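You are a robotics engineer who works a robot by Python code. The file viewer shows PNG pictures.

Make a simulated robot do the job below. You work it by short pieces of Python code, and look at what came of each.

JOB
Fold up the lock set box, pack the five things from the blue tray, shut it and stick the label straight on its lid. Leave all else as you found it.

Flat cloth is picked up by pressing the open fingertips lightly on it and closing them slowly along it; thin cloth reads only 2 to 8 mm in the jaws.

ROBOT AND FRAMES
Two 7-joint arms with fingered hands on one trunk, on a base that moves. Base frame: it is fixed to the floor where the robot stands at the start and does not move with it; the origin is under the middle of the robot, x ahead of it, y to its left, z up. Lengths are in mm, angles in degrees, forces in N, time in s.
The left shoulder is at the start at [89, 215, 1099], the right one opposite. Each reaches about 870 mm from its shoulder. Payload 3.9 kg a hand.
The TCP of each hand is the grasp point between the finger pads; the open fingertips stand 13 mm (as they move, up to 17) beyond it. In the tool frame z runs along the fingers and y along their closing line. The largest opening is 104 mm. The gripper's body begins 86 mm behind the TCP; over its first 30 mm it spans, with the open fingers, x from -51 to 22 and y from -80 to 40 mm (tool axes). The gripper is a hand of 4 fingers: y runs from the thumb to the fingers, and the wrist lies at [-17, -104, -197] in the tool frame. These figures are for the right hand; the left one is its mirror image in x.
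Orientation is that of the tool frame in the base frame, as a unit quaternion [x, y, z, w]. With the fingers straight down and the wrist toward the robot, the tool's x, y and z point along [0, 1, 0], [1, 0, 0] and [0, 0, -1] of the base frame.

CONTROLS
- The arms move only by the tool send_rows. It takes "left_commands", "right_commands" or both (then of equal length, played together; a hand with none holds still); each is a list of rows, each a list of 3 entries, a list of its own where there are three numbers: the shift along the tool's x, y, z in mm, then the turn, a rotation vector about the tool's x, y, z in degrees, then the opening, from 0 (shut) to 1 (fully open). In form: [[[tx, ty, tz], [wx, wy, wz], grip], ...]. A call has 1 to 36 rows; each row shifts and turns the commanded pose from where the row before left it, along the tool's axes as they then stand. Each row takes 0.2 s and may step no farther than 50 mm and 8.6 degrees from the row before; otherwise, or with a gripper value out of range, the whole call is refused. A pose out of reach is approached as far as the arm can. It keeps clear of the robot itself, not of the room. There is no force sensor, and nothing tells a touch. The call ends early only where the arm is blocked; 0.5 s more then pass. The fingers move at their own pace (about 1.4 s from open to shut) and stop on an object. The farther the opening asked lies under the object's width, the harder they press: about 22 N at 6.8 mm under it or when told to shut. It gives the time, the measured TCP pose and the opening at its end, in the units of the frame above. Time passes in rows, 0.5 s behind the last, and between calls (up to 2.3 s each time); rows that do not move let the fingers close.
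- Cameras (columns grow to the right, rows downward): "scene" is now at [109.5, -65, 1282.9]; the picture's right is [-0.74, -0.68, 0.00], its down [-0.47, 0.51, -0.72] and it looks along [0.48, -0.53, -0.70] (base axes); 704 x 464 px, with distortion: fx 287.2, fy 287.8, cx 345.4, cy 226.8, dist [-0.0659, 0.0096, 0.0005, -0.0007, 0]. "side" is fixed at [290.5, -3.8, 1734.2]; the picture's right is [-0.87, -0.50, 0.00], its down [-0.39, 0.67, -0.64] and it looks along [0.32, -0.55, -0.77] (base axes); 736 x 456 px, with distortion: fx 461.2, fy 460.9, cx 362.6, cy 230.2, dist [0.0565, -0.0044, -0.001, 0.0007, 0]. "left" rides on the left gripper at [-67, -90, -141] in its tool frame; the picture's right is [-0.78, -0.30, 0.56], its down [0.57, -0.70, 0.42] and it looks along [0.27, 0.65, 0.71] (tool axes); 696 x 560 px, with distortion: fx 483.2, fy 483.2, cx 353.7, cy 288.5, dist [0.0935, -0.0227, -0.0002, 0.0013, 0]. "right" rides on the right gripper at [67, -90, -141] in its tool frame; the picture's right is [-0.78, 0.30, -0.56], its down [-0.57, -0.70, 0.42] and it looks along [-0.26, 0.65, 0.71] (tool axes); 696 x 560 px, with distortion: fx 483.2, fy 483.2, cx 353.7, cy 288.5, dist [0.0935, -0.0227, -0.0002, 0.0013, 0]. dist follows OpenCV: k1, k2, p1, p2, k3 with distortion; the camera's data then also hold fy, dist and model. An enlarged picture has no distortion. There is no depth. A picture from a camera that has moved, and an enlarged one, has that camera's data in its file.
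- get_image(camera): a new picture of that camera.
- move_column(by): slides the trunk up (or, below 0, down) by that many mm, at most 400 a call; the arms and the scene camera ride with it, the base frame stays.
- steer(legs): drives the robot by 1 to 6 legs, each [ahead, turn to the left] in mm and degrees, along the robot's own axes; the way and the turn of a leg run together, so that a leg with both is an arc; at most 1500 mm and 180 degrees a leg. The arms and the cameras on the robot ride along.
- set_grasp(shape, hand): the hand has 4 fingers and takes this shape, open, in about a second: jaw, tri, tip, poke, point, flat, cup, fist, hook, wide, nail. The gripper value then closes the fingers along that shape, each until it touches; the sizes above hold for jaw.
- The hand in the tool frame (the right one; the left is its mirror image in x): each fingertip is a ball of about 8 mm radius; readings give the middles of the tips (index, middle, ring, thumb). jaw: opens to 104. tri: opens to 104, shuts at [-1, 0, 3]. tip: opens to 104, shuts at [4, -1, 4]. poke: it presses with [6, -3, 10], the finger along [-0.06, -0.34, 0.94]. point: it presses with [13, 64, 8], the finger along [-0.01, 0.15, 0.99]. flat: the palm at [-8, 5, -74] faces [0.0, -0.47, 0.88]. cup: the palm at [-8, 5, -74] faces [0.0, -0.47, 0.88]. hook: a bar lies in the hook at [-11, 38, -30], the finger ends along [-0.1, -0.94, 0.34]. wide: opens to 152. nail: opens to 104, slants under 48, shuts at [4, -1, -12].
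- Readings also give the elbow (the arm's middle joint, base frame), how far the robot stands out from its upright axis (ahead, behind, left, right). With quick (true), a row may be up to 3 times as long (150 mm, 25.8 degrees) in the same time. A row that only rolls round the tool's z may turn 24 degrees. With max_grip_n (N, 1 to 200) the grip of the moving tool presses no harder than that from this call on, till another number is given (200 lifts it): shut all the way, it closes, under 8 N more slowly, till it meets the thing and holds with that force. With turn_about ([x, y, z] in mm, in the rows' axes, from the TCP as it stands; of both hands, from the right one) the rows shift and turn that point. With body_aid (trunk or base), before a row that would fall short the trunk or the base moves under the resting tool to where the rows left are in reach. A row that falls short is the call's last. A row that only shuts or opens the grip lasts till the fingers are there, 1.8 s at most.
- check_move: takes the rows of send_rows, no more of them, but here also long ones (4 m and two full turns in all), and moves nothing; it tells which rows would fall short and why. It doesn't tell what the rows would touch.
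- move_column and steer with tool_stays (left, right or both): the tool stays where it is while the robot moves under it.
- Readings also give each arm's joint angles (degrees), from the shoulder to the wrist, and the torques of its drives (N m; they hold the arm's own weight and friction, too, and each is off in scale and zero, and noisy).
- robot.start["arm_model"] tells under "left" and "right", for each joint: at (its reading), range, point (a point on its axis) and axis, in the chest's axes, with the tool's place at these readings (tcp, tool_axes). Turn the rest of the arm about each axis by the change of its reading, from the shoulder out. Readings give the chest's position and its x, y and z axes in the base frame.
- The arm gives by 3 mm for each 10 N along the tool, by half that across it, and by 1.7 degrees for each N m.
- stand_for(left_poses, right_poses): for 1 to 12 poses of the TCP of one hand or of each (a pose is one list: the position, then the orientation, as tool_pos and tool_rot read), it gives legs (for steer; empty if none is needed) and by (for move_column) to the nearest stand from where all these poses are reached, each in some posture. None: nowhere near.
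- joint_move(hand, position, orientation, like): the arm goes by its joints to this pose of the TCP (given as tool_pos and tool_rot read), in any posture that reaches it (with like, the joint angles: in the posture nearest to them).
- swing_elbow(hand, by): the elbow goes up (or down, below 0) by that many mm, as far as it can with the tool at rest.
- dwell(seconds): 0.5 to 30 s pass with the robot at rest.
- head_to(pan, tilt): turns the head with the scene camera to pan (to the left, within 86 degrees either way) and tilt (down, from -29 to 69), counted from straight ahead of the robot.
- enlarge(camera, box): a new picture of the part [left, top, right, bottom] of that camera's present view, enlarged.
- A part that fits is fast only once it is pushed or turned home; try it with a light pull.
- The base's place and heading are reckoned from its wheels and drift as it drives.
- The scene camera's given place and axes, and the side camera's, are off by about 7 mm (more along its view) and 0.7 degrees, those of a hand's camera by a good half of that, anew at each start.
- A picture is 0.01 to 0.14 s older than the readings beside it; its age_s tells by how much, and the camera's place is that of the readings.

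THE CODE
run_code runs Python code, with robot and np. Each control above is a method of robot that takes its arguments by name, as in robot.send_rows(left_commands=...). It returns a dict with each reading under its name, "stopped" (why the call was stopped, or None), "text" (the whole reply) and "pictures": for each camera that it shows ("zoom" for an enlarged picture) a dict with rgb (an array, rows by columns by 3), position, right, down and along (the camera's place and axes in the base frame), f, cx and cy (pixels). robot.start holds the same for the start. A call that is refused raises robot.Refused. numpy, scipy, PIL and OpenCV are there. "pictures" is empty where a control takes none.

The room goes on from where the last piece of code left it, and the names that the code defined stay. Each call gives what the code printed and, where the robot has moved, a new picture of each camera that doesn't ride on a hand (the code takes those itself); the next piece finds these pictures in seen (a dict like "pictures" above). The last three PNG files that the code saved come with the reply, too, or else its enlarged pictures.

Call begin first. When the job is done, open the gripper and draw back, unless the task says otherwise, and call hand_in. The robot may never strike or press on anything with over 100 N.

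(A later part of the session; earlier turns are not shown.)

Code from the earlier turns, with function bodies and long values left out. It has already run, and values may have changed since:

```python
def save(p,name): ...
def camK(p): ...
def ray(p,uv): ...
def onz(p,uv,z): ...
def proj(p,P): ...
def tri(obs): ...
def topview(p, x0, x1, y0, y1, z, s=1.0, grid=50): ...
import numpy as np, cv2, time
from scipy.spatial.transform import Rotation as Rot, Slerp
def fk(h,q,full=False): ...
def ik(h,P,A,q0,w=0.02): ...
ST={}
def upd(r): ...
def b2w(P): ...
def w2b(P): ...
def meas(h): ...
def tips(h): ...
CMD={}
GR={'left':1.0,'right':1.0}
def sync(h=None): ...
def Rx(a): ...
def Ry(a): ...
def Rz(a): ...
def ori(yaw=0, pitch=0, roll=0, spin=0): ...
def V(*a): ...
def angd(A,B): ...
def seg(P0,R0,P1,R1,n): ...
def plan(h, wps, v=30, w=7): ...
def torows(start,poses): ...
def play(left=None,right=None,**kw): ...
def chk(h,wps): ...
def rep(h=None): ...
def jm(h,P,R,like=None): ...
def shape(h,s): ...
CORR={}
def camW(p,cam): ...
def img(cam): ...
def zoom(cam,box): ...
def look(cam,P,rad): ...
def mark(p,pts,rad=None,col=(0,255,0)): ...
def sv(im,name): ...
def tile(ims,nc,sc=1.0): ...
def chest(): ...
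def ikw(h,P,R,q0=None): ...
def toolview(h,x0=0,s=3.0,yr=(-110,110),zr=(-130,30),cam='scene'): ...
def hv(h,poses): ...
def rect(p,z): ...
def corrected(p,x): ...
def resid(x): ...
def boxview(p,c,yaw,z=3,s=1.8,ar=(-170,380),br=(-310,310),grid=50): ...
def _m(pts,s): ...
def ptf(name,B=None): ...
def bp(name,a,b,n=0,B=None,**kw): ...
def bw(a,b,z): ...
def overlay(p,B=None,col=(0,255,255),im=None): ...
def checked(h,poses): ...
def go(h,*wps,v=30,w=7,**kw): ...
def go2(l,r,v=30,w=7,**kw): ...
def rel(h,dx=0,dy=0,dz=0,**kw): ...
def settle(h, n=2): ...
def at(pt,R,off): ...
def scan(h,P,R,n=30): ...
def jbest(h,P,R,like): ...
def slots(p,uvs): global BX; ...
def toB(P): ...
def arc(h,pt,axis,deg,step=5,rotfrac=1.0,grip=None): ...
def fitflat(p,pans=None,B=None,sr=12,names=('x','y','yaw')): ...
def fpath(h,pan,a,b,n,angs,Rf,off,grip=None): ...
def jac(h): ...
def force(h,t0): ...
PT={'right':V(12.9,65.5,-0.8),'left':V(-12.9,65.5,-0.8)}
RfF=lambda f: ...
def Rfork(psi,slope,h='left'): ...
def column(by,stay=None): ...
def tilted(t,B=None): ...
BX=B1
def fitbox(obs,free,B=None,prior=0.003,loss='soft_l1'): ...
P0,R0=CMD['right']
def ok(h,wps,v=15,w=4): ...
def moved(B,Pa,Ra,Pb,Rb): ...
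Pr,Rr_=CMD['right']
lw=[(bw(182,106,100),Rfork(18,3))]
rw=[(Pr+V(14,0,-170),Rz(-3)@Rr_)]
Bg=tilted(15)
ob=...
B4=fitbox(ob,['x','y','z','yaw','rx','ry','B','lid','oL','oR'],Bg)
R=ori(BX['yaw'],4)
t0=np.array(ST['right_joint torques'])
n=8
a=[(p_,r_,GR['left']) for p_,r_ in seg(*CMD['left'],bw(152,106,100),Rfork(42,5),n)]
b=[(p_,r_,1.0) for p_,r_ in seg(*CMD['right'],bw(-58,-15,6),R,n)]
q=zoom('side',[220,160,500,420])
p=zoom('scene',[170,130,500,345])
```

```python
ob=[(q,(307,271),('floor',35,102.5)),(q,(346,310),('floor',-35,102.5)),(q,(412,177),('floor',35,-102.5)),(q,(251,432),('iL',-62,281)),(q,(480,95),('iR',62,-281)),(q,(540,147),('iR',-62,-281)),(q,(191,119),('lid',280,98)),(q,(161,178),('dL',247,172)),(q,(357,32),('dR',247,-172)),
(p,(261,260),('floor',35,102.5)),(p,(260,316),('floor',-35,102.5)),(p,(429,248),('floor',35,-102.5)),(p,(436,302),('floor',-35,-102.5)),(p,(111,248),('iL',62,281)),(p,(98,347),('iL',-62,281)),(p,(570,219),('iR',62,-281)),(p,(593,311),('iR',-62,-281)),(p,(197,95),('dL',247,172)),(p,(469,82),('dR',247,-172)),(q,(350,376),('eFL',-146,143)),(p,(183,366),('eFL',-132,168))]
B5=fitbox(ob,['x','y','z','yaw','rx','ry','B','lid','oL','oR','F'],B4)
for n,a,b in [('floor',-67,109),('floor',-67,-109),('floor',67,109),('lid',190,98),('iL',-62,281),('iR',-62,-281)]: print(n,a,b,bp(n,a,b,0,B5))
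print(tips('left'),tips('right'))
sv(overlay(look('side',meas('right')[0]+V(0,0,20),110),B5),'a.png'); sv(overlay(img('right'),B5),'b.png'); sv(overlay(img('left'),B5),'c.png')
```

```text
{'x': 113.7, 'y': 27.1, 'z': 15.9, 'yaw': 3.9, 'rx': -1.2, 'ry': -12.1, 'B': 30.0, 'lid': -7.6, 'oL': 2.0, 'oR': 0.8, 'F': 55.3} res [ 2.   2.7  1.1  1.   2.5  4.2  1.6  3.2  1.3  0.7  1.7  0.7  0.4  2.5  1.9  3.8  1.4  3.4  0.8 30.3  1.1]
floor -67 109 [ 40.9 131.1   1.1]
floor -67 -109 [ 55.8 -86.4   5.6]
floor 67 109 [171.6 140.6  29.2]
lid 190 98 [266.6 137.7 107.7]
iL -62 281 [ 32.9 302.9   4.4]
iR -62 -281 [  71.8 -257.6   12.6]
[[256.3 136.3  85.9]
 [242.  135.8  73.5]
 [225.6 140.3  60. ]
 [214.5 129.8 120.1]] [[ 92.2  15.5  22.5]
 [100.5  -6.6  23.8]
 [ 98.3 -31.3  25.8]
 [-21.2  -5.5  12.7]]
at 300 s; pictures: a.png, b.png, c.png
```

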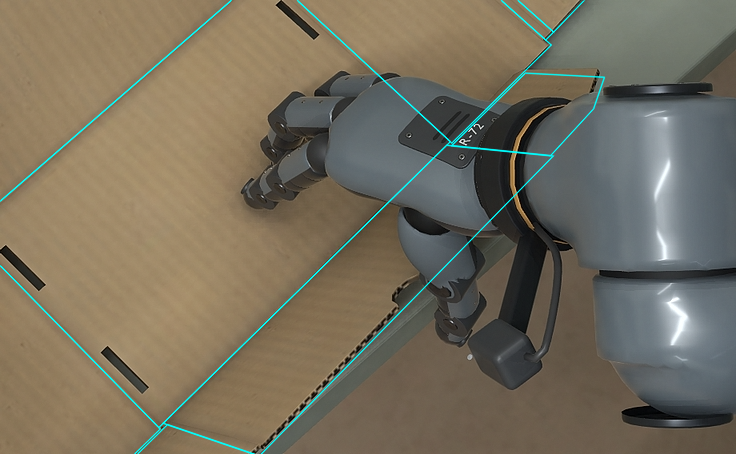

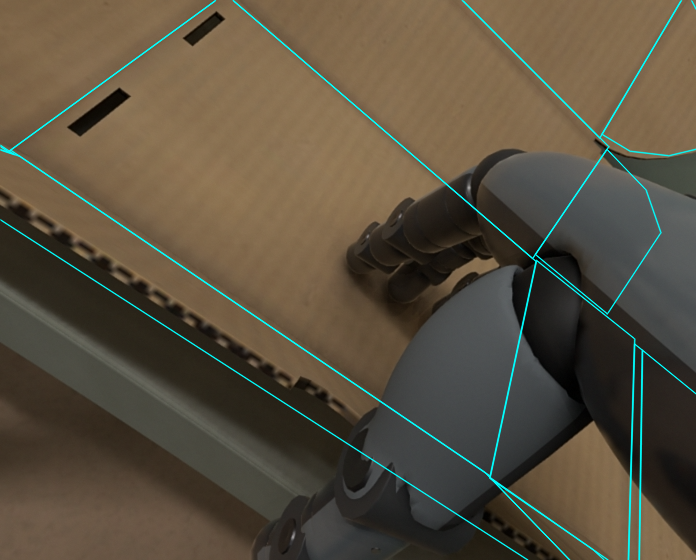

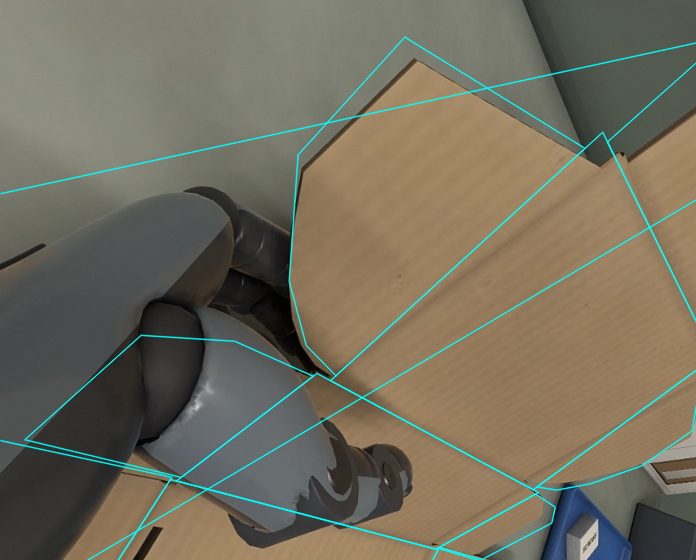

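```python
BX.update(x=115,y=27,yaw=3.9,F=55,B=38,lid=12)
IDX=V(-9,26,4)
RfB=lambda f: Rfork(min(f+17,100),8)
po=fpath('left','lid',215,100,-9.5,[0],lambda f:RfB(38),IDX) 
def bpath(angs,a=215,b=100,lid=12):
    return [(at(bp('lid',a,b,-9.5,B=dict(BX,B=f,lid=lid)),RfB(f),IDX),RfB(f),GR['left']) for f in angs]
P,R_,_=bpath([38])[0]
go('left',(P,R_),v=6,w=3); rep(); print(force('right',t0),[toB(t) for t in tips('right')])
po=bpath(np.arange(42,71,4)); checked('left',po); play(left=po); rep(); print(force('right',t0),[toB(t) for t in tips('right')])
BX['B']=70
q=zoom('side',[220,140,500,420]); p=zoom('scene',[170,100,500,345]); sv(overlay(q),'a.png'); sv(overlay(p),'b.png')
```

```text
left tcp [258.4 139.8 105.6] err [-4.2 -0.4  1.2] ang 0.3 gap 35.5 q [40, 55, -46, 82, 113, -30, 61]
right tcp [34.8 -0.9 16.4] err [-2.9  2.5 10.4] ang 1.6 gap 90.8 q [8, 16, -54, 114, -18, -79, 53]
[ 4.3  6.7 11.8] [array([-24.1,  -8.9,  18.8]), array([-23.1, -31.6,  17.8]), array([-21.3, -56. ,  22. ]), array([-137.9,  -22.6,    9.8])]
left tcp [191.6 136.3 135.9] err [-3.5 -1.4  0.3] ang 0.5 gap 35.8 q [15, 50, -22, 98, 118, -26, 20]
right tcp [36.  -0.7 14.2] err [-1.7  2.7  8.2] ang 1.5 gap 92.7 q [8, 16, -54, 114, -18, -79, 53]
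[5.5 7.9 9.2] [array([-22.9,  -8.7,  16.5]), array([-20.3, -31.4,  15.7]), array([-20. , -55.8,  19.7]), array([-136.3,  -23.8,    7.8])]
at 307 s; pictures: scene, side, a.png, b.png
```

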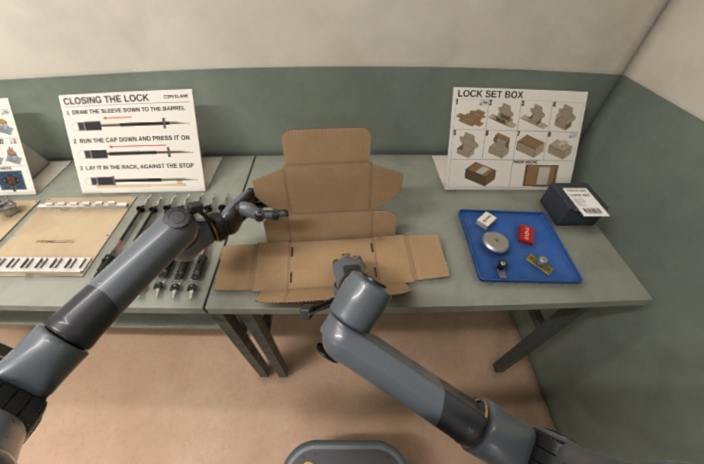

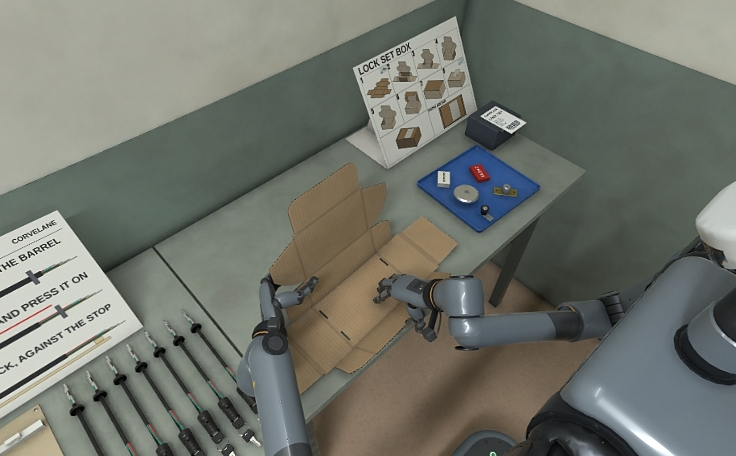

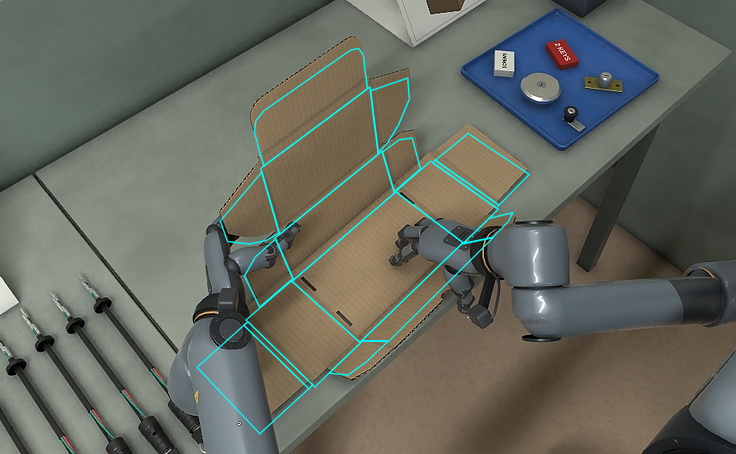

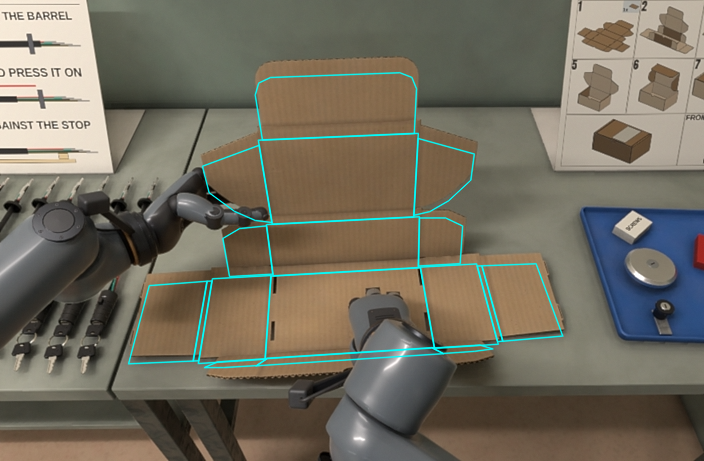

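```python
rel('right',dz=-7,v=3); rep('right'); print(force('right',t0),[toB(t) for t in tips('right')])
po=bpath(np.arange(74,107,4),lid=8); checked('left',po); play(left=po); rep(); print(force('right',t0),[toB(t) for t in tips('right')])
BX['B']=106; BX['lid']=8
q=zoom('side',[220,140,500,420]); p=zoom('scene',[170,100,500,345]); sv(overlay(q),'a.png'); sv(overlay(p),'b.png'); sv(overlay(img('right')),'c.png')
```

```text
right tcp [35.4 -0.7  8.7] err [-2.2  2.6  9.7] ang 1.7 gap 91.6 q [8, 16, -54, 113, -18, -77, 54]
[ 6.5  7.3 10.2] [array([-23.5,  -8.6,  11.3]), array([-19.9, -31.8,  11.1]), array([-20.5, -55.7,  14.4]), array([-135.8,  -23. ,    2.5])]
left tcp [106.9 133.6 131.9] err [-3.2  0.9  0. ] ang 0.4 gap 35.1 q [-4, 43, -9, 110, 123, -30, -2]
right tcp [35.9 -0.8  8.8] err [-1.8  2.6  9.8] ang 1.8 gap 91.8 q [7, 17, -54, 113, -18, -77, 54]
[ 7.5  6.8 10.3] [array([-23.1,  -8.5,  11.4]), array([-19.9, -30.7,  10.4]), array([-20. , -55.7,  14.6]), array([-136.3,  -22.3,    2.2])]
at 314 s; pictures: scene, side, a.png, b.png, c.png
```

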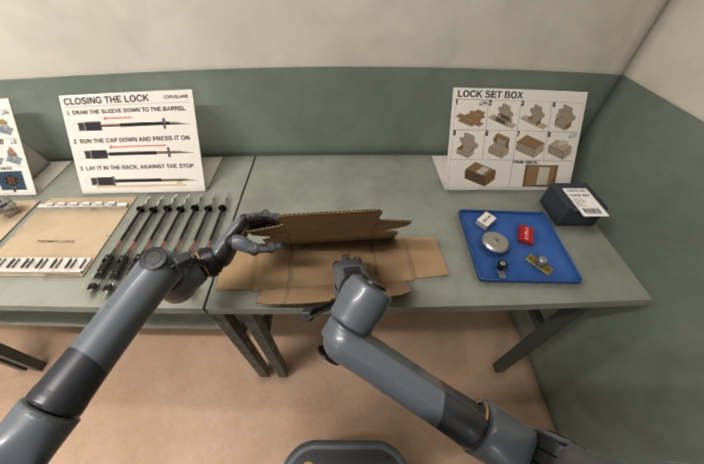

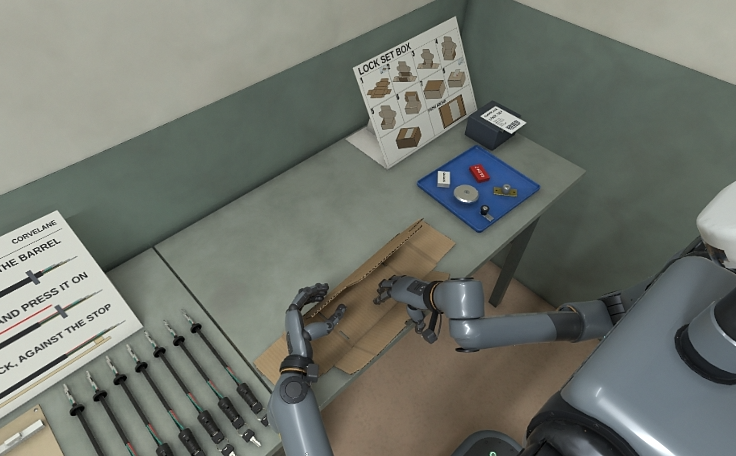

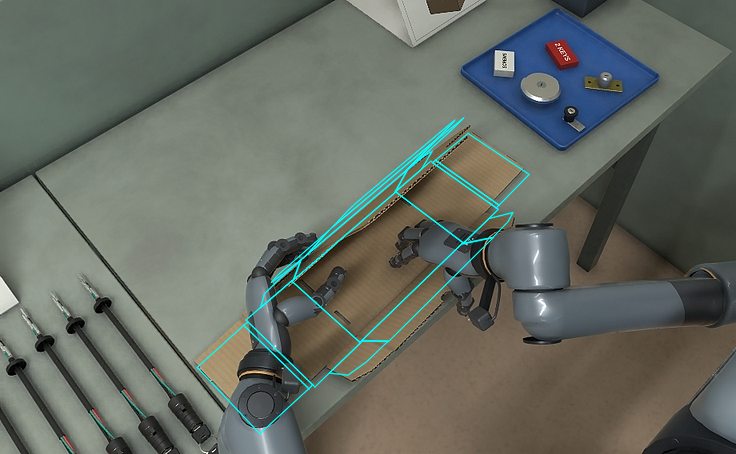

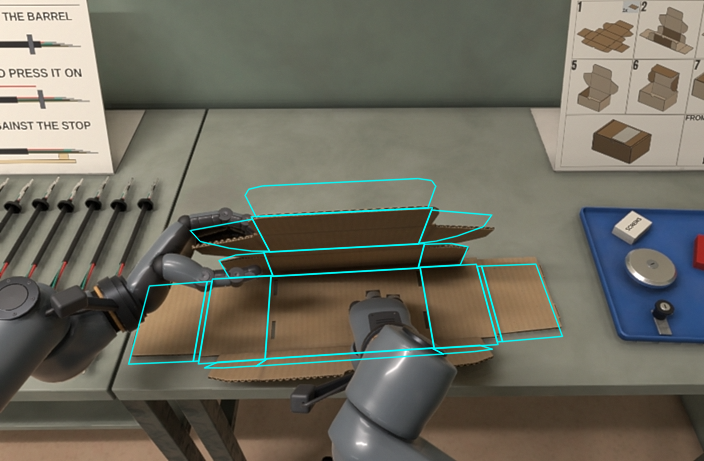

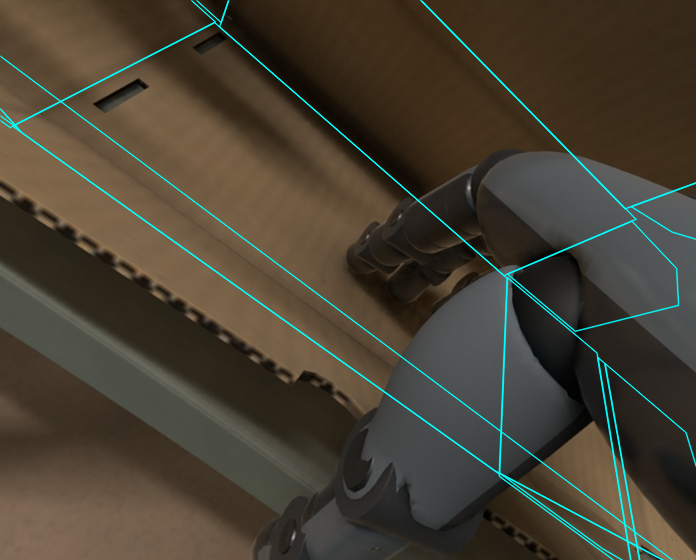

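```python
Rp=img('right')
ob=[(p,(273,328),('floor',-35,102.5)),(p,(535,259),('iR',62,-281)),(p,(558,329),('iR',-62,-281)),(p,(132,357),('iL',-62,281)),(Rp,(121,95),('floor',-35,102.5)),(Rp,(210,43),('floor',35,102.5)),(q,(343,317),('floor',-35,102.5)),(q,(528,171),('iR',-62,-281)),(p,(494,229),('dR',247,-172)),(p,(207,378),('eFL',-132,168)),(p,(467,251),('eBR',132,-168))]
BX=fitbox(ob,['x','y','yaw','B','lid','F'])
print(toB(tips('left')[0]),toB(tips('left')[2]))
def bpath(angs,a=215,b=100,lid=12):
    return [(at(bp('lid',a,b,-9.5,B=dict(BX,B=f,lid=lid)),RfB(f),IDX),RfB(f),GR['left']) for f in angs]
RfB=lambda f: Rfork(min(f+17,108),8)
for f in [100,106,112,118,124]: print(f,bpath([f],lid=12)[0][0])
print(CMD['left'][0])
```

```text
{'x': 125.6, 'y': 26.2, 'yaw': 3.6, 'B': 118.7, 'lid': -0.4, 'F': 34.7} res [1.8 0.4 4.  2.6 0.7 2.  3.1 5.8 0.5 0.6 2.5]
[ 12.1 102.3 145.1] [ 19.8 112.2 105. ]
100 [134.  133.2 131.2]
106 [119.  132.3 127.3]
112 [104.4 131.3 121.8]
118 [ 90.6 130.5 114.8]
124 [ 77.5 129.7 106.4]
[110.1 132.7 131.8]
at 316 s; pictures: none, as the robot has not moved
```

```python
eb=Rz(BX['yaw'])@V(0,1,0)
po=arc('left',bw(67,0,1.5),eb,-8,step=2); checked('left',po); play(left=po); rep('left'); upd(robot.dwell(seconds=1))
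print(toB(tips('left')[2]))
po=arc('left',bw(67,0,1.5),eb,42,step=4,rotfrac=0.6); checked('left',po); play(left=po); rep('left'); upd(robot.dwell(seconds=1.5))
print([toB(t) for t in tips('left')])
BX['B']=90; BX['lid']=0
q=zoom('side',[220,140,500,420]); p=zoom('scene',[170,100,500,345]); sv(overlay(q),'a.png'); sv(overlay(p),'b.png')
```

```text
left tcp [ 92.6 131.8 119.9] err [-0.2  0.2 -0.2] ang 0.5 gap 35.0 q [-7, 35, -5, 108, 124, -37, -16]
[  8.5 111.2  98.4]
left tcp [196.2 138.6 152.3] err [0.4 0.5 0.3] ang 0.3 gap 35.0 q [19, 54, -24, 98, 119, -28, 27]
[array([104.1, 101.6, 157.7]), array([101.9, 104.7, 137.9]), array([ 99.5, 111.8, 116.4]), array([ 50.3, 105. , 155.3])]
at 327 s; pictures: scene, side, a.png, b.png
```

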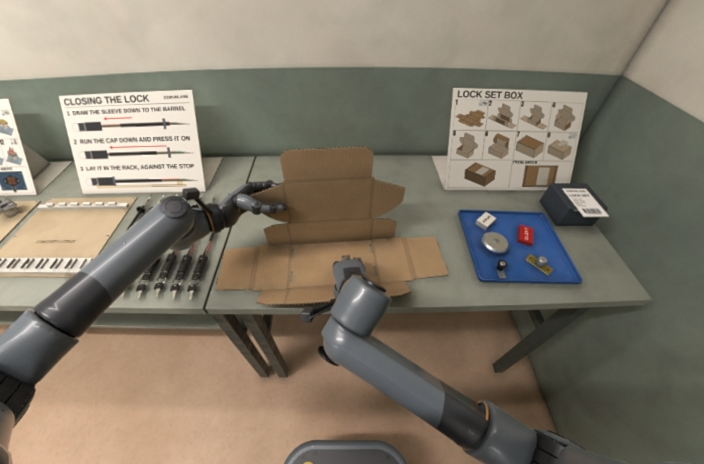

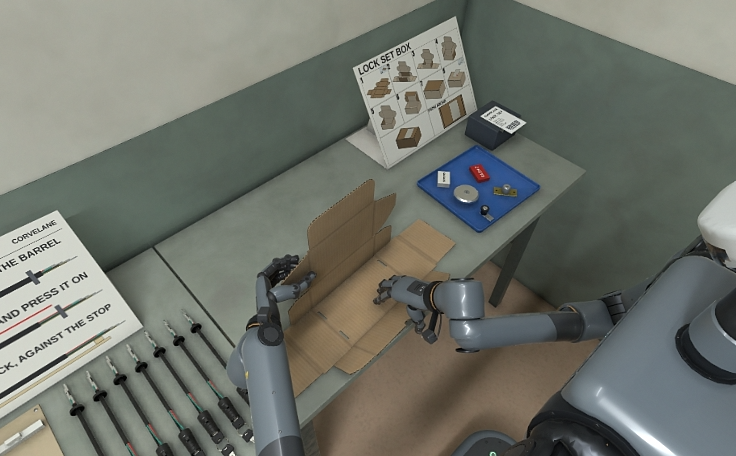

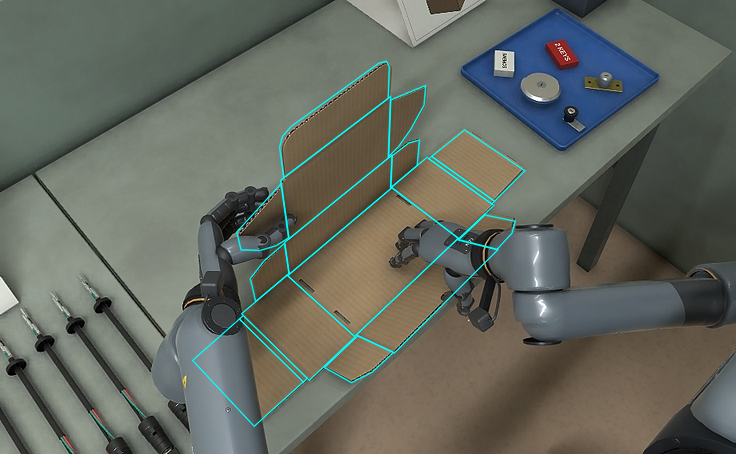

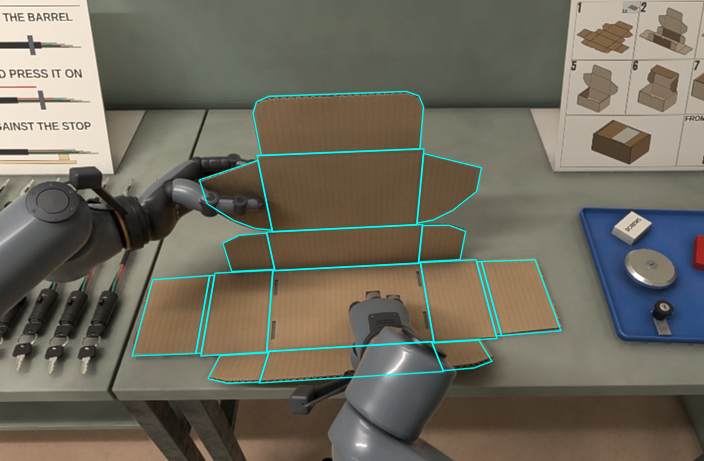

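```python
d=Rz(BX['yaw'])@V(-8,0,0); go('left',(CMD['left'][0]+d,),(CMD['left'][0]+d+Rz(BX['yaw'])@V(0,110,15),),v=20)
go('left',(V(-20,400,220),Rfork(100,30)),v=35)
P,R=CMD['right']; go('right',(P+V(0,0,25),),(P+V(-25,0,70),),(P+V(-30,0,150),),v=12); rep()
upd(robot.dwell(seconds=1.5))
BX['F']=70
q=zoom('side',[220,140,500,420]); p=zoom('scene',[170,100,500,345]); sv(overlay(q),'a.png'); sv(overlay(p),'b.png')
```

```text
left tcp [-18.9 398.1 216.6] err [ 1.1 -1.9 -3.4] ang 0.4 gap 35.0 q [-37, 61, 40, 110, 136, -61, -6]
right tcp [  7.   -0.5 146.3] err [-0.6  2.8 -2.7] ang 0.3 gap 103.3 q [17, 12, -52, 130, -12, -104, 49]
at 338 s; pictures: scene, side, a.png, b.png
```

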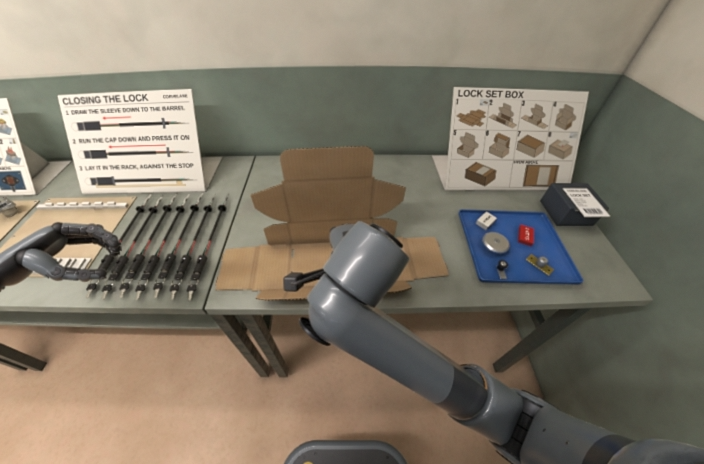

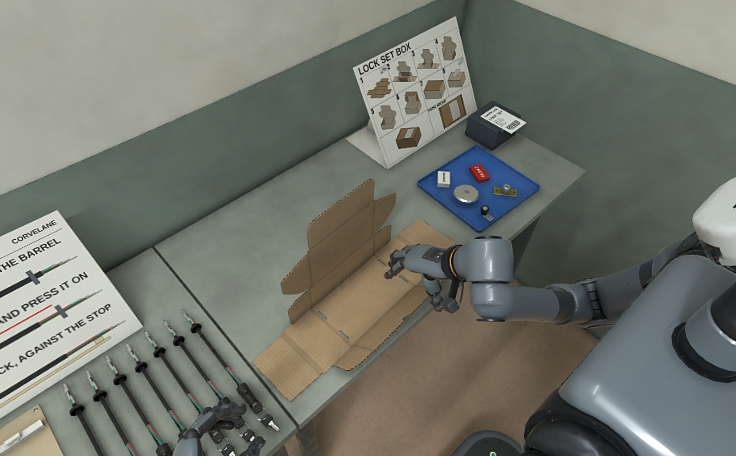

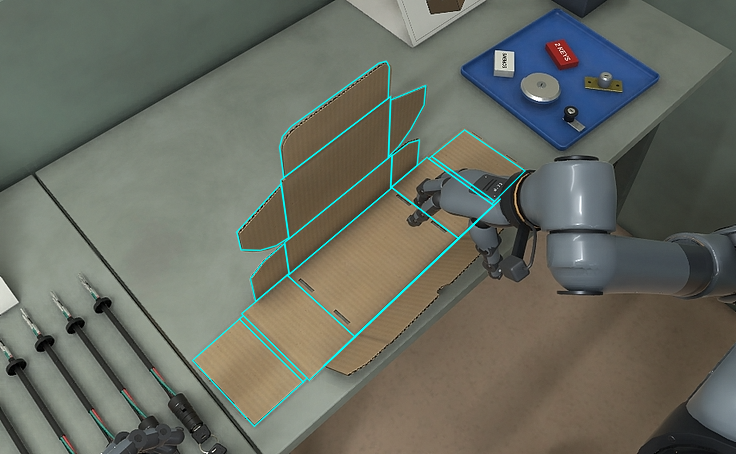

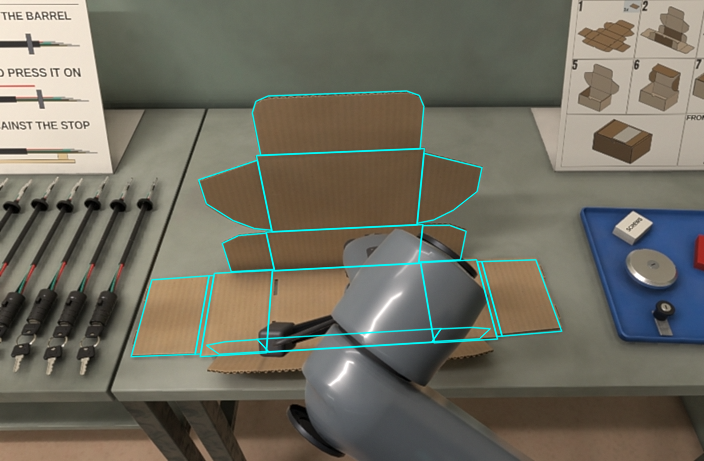

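```python
BX=fitbox([(q,(346,376),('eFL',-146,143)),(q,(329,368),('eFL',-132,168)),(p,(207,371),('eFL',-132,168)),(p,(493,352),('eFR',-132,-168))],['F'])
R=ori(BX['yaw']+4,90-BX['F']-3)
G=bp('F',-119,-28); u=-R[:,2]
go('right',(G+u*70+V(0,0,20),R,0.3),(G+u*50,),v=20); go('right',(G,),v=12); rep('right'); print(tips('right'))
go('right',(None,None,0),max_grip_n=20)
go('right',(G+V(-84,-17,1),Rz(-2)@R),v=6); rep('right')
B0=dict(BX); B0.update(x=BX['x']-84,y=BX['y']-15,yaw=1.5)
q=zoom('side',[240,160,520,440]); p=zoom('scene',[170,100,500,375]); sv(overlay(q,B0),'a.png'); sv(overlay(p,B0),'b.png')
```

```text
{'F': 45.4} res [31.  24.1  2.5  1.3]
right tcp [24.3 -7.2 37.4] err [ 0.3  1.1 -1.2] ang 0.3 gap 31.2 q [6, 34, -68, 111, -64, -61, 94]
[[ 43.9   4.9  49.8]
 [ 46.3 -16.2  50.3]
 [ 46.1 -37.2  52.8]
 [  8.2  -9.2  17.9]]
right tcp [-61.3 -23.1  39.7] err [-1.4  2.1  0.1] ang 0.3 gap 0.0 q [-2, 39, -74, 118, -74, -68, 96]
at 347 s; pictures: scene, side, a.png, b.png
```

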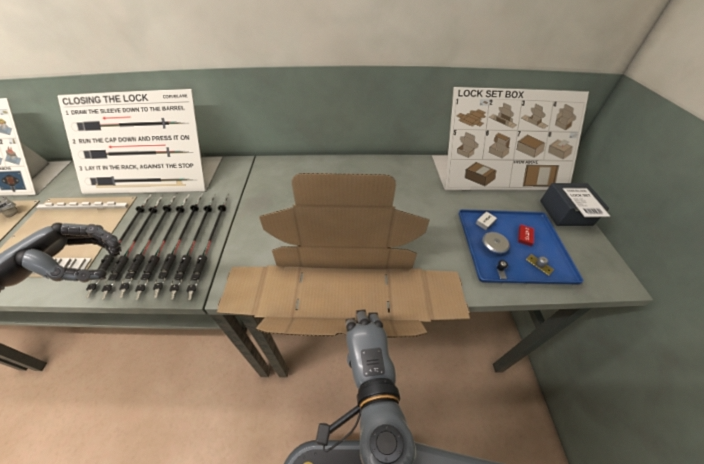

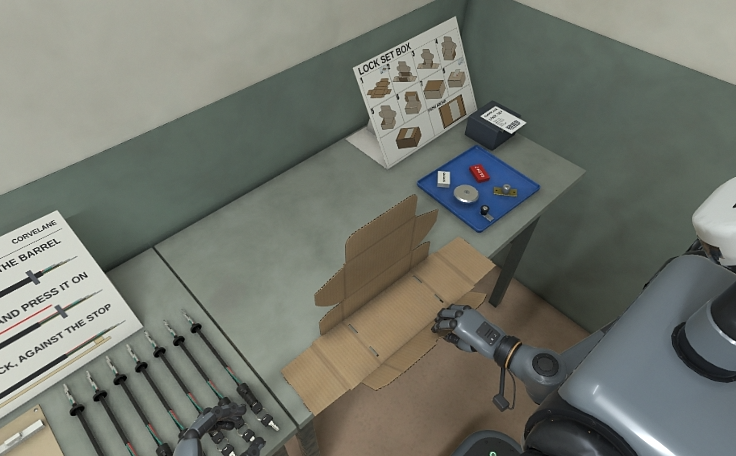

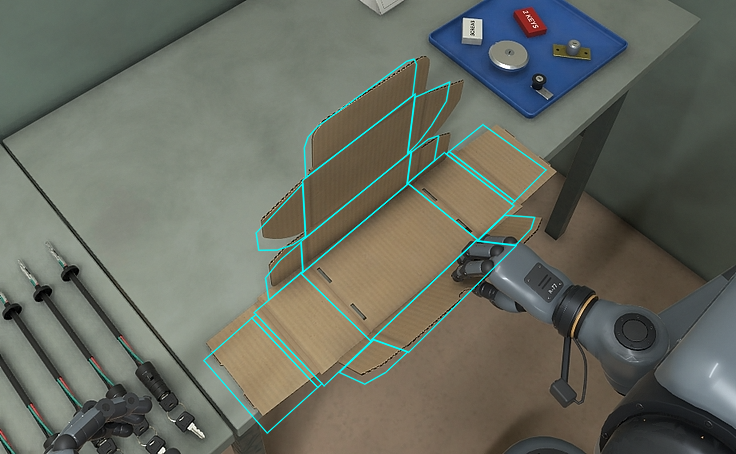

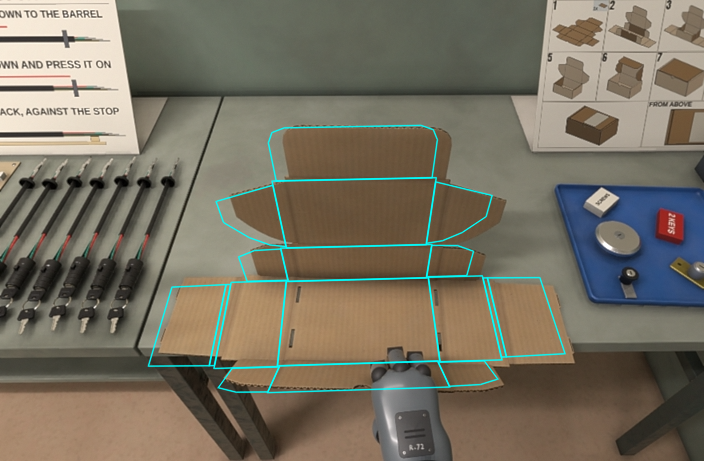

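```python
ob=[(q,(324,276),('floor',35,102.5)),(q,(358,312),('floor',-35,102.5)),(q,(429,195),('floor',35,-102.5)),(q,(464,226),('floor',-35,-102.5)),(p,(298,294),('floor',35,102.5)),(p,(292,339),('floor',-35,102.5)),(p,(437,297),('floor',35,-102.5)),(p,(574,363),('iR',-62,-281)),(p,(161,352),('iL',-62,281))]
BX=fitbox(ob,['x','y','yaw'],B0)
P,R=CMD['right']; go('right',(P+V(-2,4,0),Rz(0.8-BX['yaw'])@R),w=1)
go('right',(None,None,0.3)); P,R=CMD['right']; go('right',(P-R[:,2]*55,),v=12)
go('right',(V(-90,-160,170),ori(25,20)),v=25)
SIDE_RAW=img('side')['raw']
_camW=camW
def camW(p,cam):
    if cam!='side': return _camW(p,cam)
    p=dict(p); R,c=SIDE_RAW; p['raw']=(R,c); p['cam']=cam; x=CORR[cam]
    p['position']=c+R.T@x[3:]; p['right'],p['down'],p['along']=Rot.from_rotvec(np.radians(x[:3])).as_matrix()@R; return p
upd(robot.steer(legs=[[-80,0]])); sync(); print(chest()[0]); rep()
upd(robot.head_to(pan=0,tilt=48))
BX['yaw']=0.5
q=zoom('side',[240,160,520,440]); p=zoom('scene',[190,90,480,320]); sv(overlay(q),'a.png'); sv(overlay(p),'b.png')
```

```text
{'x': 43.5, 'y': -1.1, 'yaw': -1.8} res [1.1 1.  0.6 1.  1.  1.9 2.  0.5 3.9]
right hand would fall short: row 2, 3, 4, 5, 6, 7 (row 2: the arm would meet the robot's body; short by 23.0 mm and 4.0 degrees; the last pose is in reach with the trunk moved by 100.0 mm; with body_aid the robot looks for a place from which the rows are in reach)
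Traceback (most recent call last):
  File "code56", line 6, in <module>
    go('right',(V(-90,-160,170),ori(25,20)),v=25)
    ~~^^^^^^^^^^^^^^^^^^^^^^^^^^^^^^^^^^^^^^^^^^^
RuntimeError: reach
at 351 s; pictures: scene, side
```

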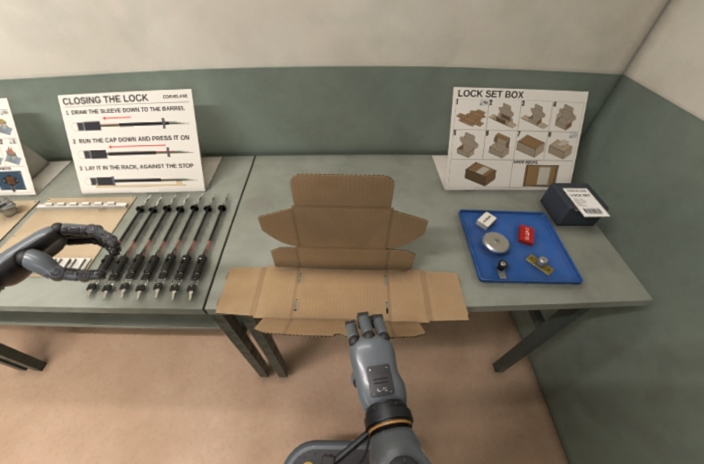

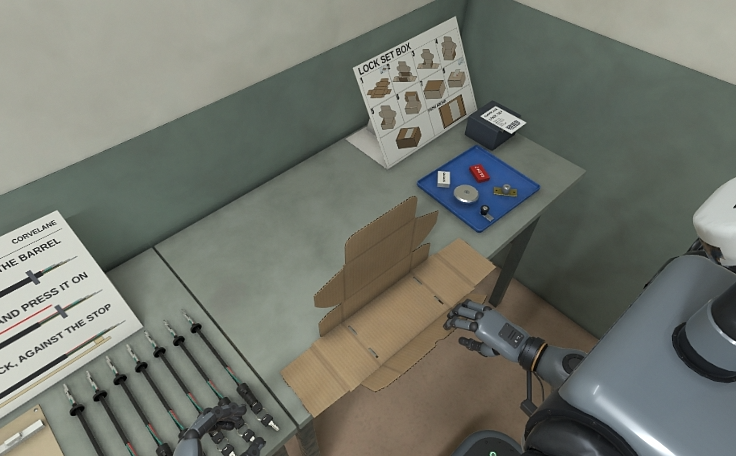

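```python
SIDE_RAW=img('side')['raw']
_camW=camW
def camW(p,cam):
    if cam!='side': return _camW(p,cam)
    p=dict(p); R,c=SIDE_RAW; p['raw']=(R,c); p['cam']=cam; x=CORR[cam]
    p['position']=c+R.T@x[3:]; p['right'],p['down'],p['along']=Rot.from_rotvec(np.radians(x[:3])).as_matrix()@R; return p
upd(robot.steer(legs=[[-90,0]])); sync(); print(chest()[0]); rep()
BX['yaw']=-1.5; BX['x']=41.5
q=zoom('side',[240,160,520,440]); p=zoom('scene',[190,90,480,320])
pans=['iL','iR','oL','oR','tuck','dL','dR']
B1=fitflat(q,pans,sr=8); B2=fitflat(p,pans,sr=8); BX=B1
sv(overlay(q),'a.png'); sv(overlay(p),'b.png')
```

```text
[-514.4   -2.9  390.9]
left tcp [-107.2  399.1  216.2] err [0. 0. 0.] ang 0.0 gap 35.0 q [-37, 61, 40, 111, 136, -61, -6]
right tcp [-186.8  -24.9   78.5] err [0. 0. 0.] ang 0.0 gap 30.6 q [-6, 43, -77, 128, -77, -70, 92]
flat fit [40.4  2.7 -2. ] 43 med res 0.47
flat fit [40.6  2.6 -1.9] 104 med res 0.49
at 352 s; pictures: scene, side, a.png, b.png
```

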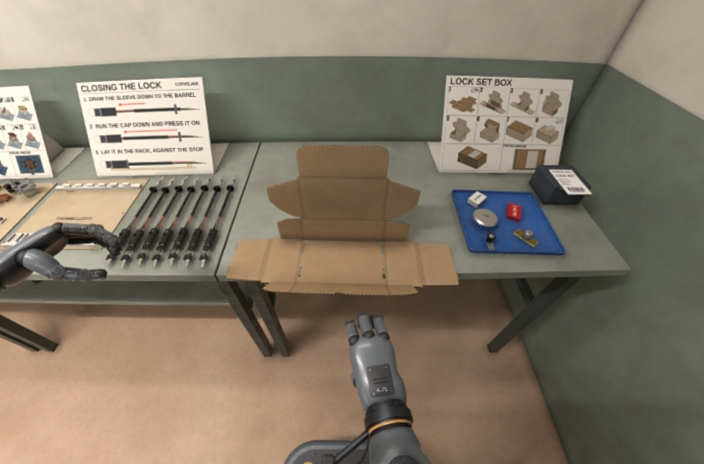

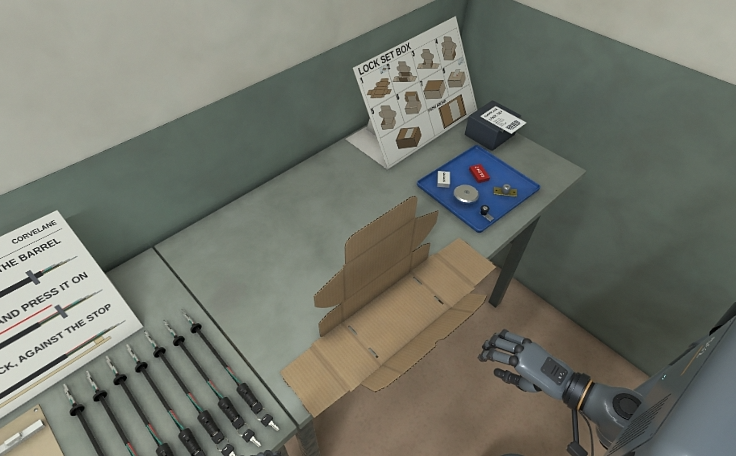

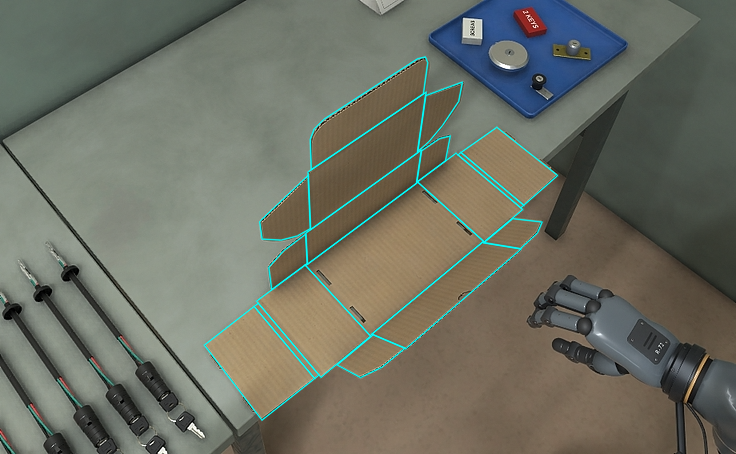

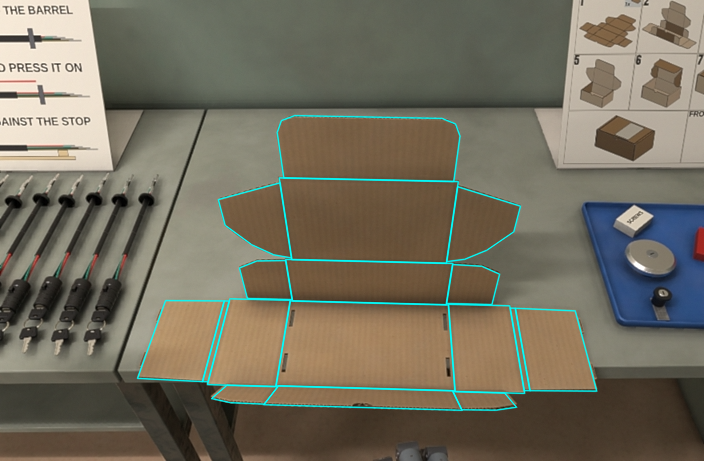

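```python
rel('right',dz=90,v=25)
shape('right','jaw')
R=ori(88+BX['yaw'],0)
print(scan('right',bw(8,-115,15),R)[:4])
print(ok('right',[(bw(-60,-125,170),ori(60,10)),(bw(8,-125,150),R),(bw(8,-115,10),)]))
shape('left','point')
RfF=lambda f: ori(BX['yaw']-25,50-(f-45)*0.2)
P0,R0,_=fpath('left','F',-132,-25,-20,[45],RfF,PT['left'])[0]
print(scan('left',P0,R0)[:4])
print(ok('left',[(P0+V(-60,60,60),R0),(P0+V(-30,0,0),R0),(P0,R0)]+[(a,b) for a,b,_ in fpath('left','F',-132,-25,-9.5,[45,70,100,125],RfF,PT['left'])]))
```

```text
right hand would fall short: row 2, 3, 4 (row 2: the arm would meet the robot's body; short by 21.0 mm and 0.0 degrees; the last pose is in reach with the trunk moved by 100.0 mm; with body_aid the robot looks for a place from which the rows are in reach)
Traceback (most recent call last):
  File "code58", line 2, in <module>
    rel('right',dz=90,v=25)
    ~~~^^^^^^^^^^^^^^^^^^^^
RuntimeError: reach
at 352 s; pictures: scene, side
```

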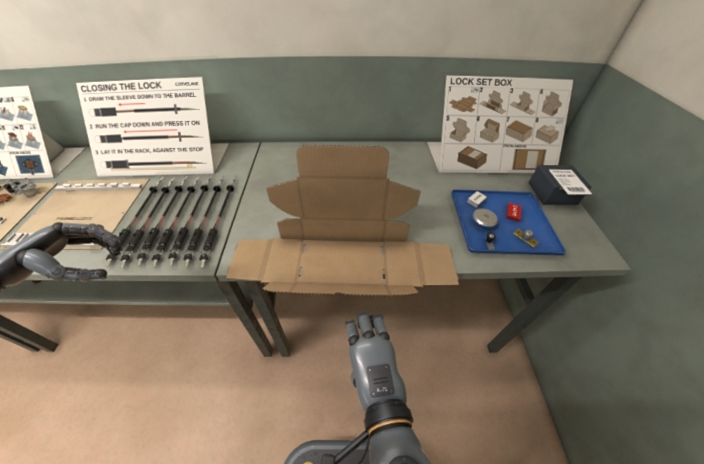

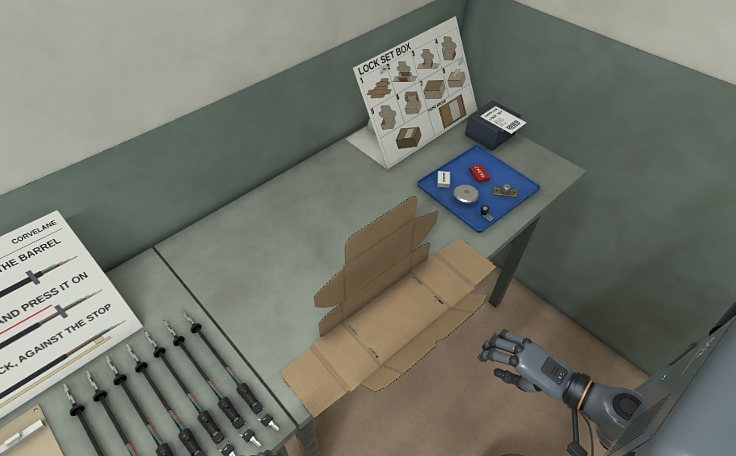

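```python
go('right',(V(-135,-25,105),),(V(-90,-60,160),ori(20,35)),v=25)
shape('right','jaw')
R=ori(88+BX['yaw'],0)
print(scan('right',bw(8,-115,15),R)[:4])
print(ok('right',[(bw(-60,-125,170),ori(60,10)),(bw(8,-125,150),R),(bw(8,-115,10),)]))
shape('left','point')
RfF=lambda f: ori(BX['yaw']-25,50-(f-45)*0.2)
P0,R0,_=fpath('left','F',-132,-25,-20,[45],RfF,PT['left'])[0]
print(scan('left',P0,R0)[:4])
print(ok('left',[(P0+V(-60,60,60),R0),(P0+V(-30,0,0),R0),(P0,R0)]+[(a,b) for a,b,_ in fpath('left','F',-132,-25,-9.5,[45,70,100,125],RfF,PT['left'])]))
```

```text
[(62, [54, 52, -71, 72, -63, 53, 105], [-221.0, -401.0, 305.0]), (61, [63, 54, -86, 73, -50, 46, 100], [-209.0, -401.0, 337.0]), (54, [45, 46, -53, 70, -78, 61, 108], [-237.0, -392.0, 263.0]), (53, [67, 55, -94, 74, -43, 43, 97], [-203.0, -398.0, 354.0])]
right hand would fall short: row 1, 2, 3, 4, 5, 6, 7 (row 1: joint 4 at its end (1 is at the shoulder); short by 5.0 mm and 3.0 degrees; another posture of the arm reaches the last pose; with body_aid the robot looks for a place from which the rows are in reach)
False
[(41, [26, 51, -95, 103, -82, -63, 131], [-323.0, 417.0, 210.0]), (41, [20, 51, -89, 103, -85, -59, 130], [-346.0, 420.0, 201.0]), (41, [19, 51, -87, 103, -86, -58, 130], [-350.0, 420.0, 199.0]), (41, [15, 50, -83, 103, -89, -55, 130], [-366.0, 421.0, 193.0])]
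True
at 361 s; pictures: scene, side
```

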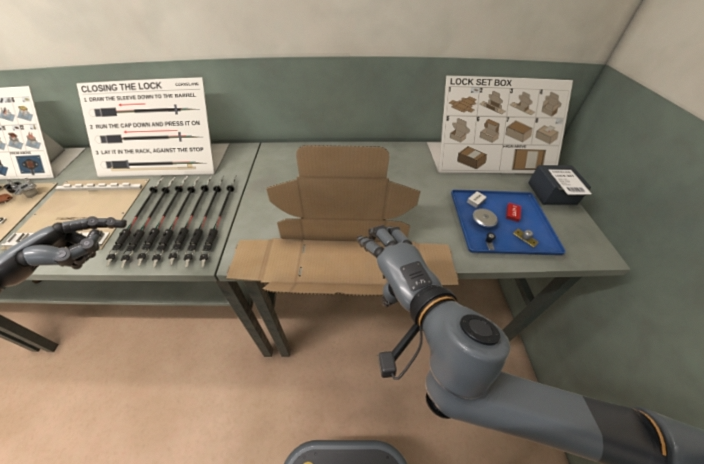

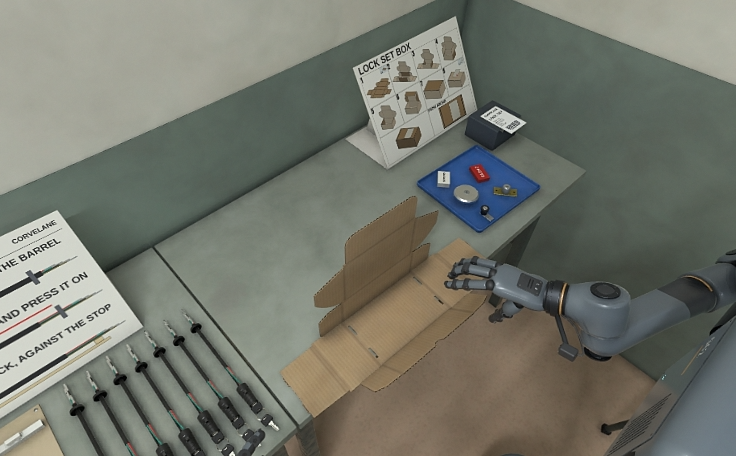

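```python
rep()
def firstok(h,opts,**kw):
    for i,w in enumerate(opts):
        if ok(h,w): print('option',i); return go(h,*w,**kw)
    raise RuntimeError('no option')
firstok('right',[[(V(-45,-50,140),ori(20,25)),(V(-10,-90,130),ori(55,5)),(bw(8,-125,120),R)],[(V(-30,-60,130),ori(20,30)),(V(0,-110,120),ori(60,10)),(bw(8,-125,110),R)]])
go('right',(bw(8,-115,24),),v=20); rep('right'); settle('right'); t0=np.array(ST['right_joint torques']); print([toB(t) for t in tips('right')])
go('right',(bw(8,-115,6),),v=4); rep('right'); print(force('right',t0))
q=zoom('side',[240,160,520,440]); sv(overlay(q),'a.png')
```

```text
left tcp [-107.7  398.8  217.3] err [-0.5 -0.4  1.1] ang 0.1 gap 0.1 q [-37, 61, 40, 111, 136, -61, -6]
right tcp [-90.7 -61.  159.7] err [-0.7 -1.  -0.3] ang 0.3 gap 94.6 q [4, 57, -57, 144, -34, -56, 73]
option 0
right tcp [  44.7 -111.2   23.1] err [ 0.5  1.4 -0.9] ang 0.3 gap 94.5 q [52, 54, -63, 94, 99, -54, -49]
[array([ -2. , -54.7,  22.2]), array([ 20.5, -54.9,  21.5]), array([ 44.5, -56.2,  25.5]), array([   4.9, -174.8,   23.8])]
right tcp [  43.1 -112.6   13. ] err [-1.2 -0.1  7. ] ang 1.4 gap 93.6 q [51, 53, -62, 93, 99, -52, -51]
[ 0.9 -0.8 14.6]
at 371 s; pictures: scene, side, a.png
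```

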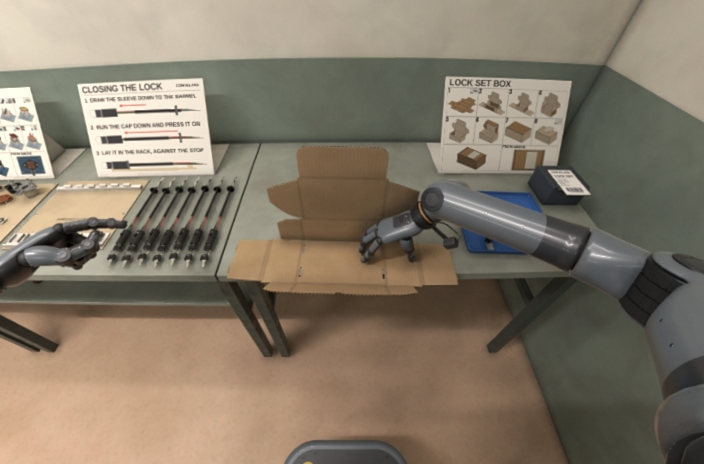

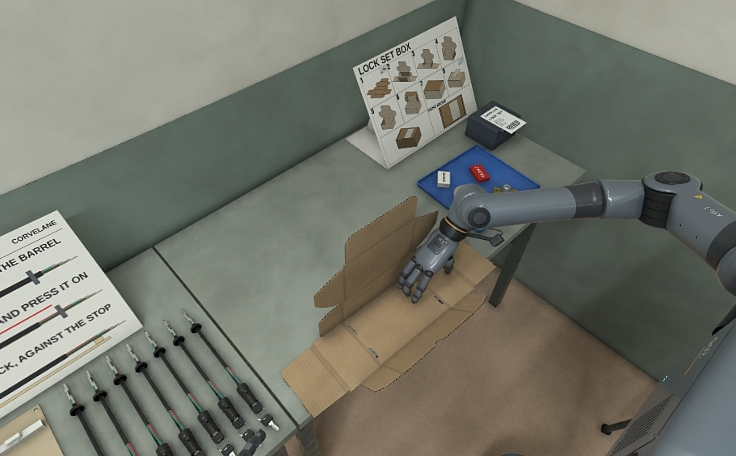

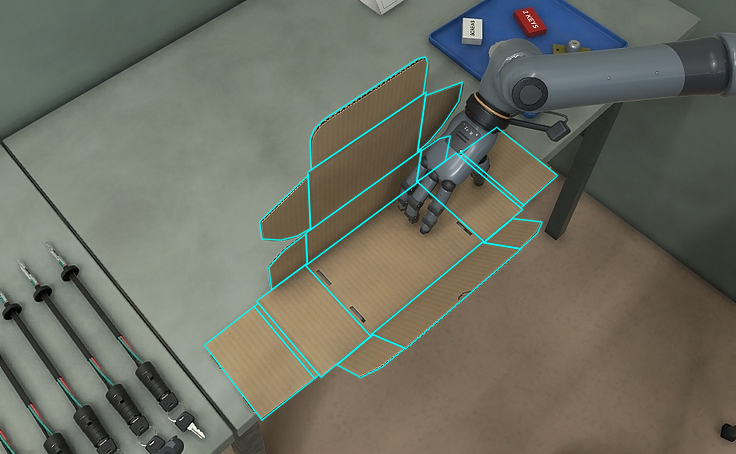

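```python
go('left',(P0+V(-60,60,60),R0),(P0+V(-30,0,0),R0),(P0,R0),v=35); rep('left')
po=fpath('left','F',-132,-25,-9.5,list(np.arange(45,121,5))+[124],RfF,PT['left']); checked('left',po); play(left=po); rep(); print(toB(tips('left')[0]))
BX['F']=124; q=zoom('side',[240,160,520,440]); sv(overlay(q),'a.png')
play(left=fpath('left','F',-132,-25,-9.5,np.arange(118,59,-7),RfF,PT['left'])); rel('left',dx=-20,dy=30); upd(robot.dwell(seconds=1))
BX['F']=90
q=zoom('side',[280,190,500,410]); p=zoom('scene',[200,130,470,310]); sv(overlay(q),'b.png'); sv(overlay(p),'c.png')
```

```text
left tcp [-123.    12.   -15.6] err [-4.3 -0.6  1.7] ang 0.5 gap 0.1 q [-35, 17, -26, 122, 127, -7, -126]
left tcp [-45.7  14.5  26.7] err [-4.6 -0.5  3.4] ang 0.8 gap 0.1 q [10, 50, -47, 126, 163, 37, -118]
right tcp [  44.6 -111.2   13.8] err [0.4 1.3 7.8] ang 1.6 gap 90.9 q [52, 53, -63, 93, 100, -52, -50]
[-43.9 -25.5  63.2]
at 385 s; pictures: scene, side, a.png, b.png, c.png
```

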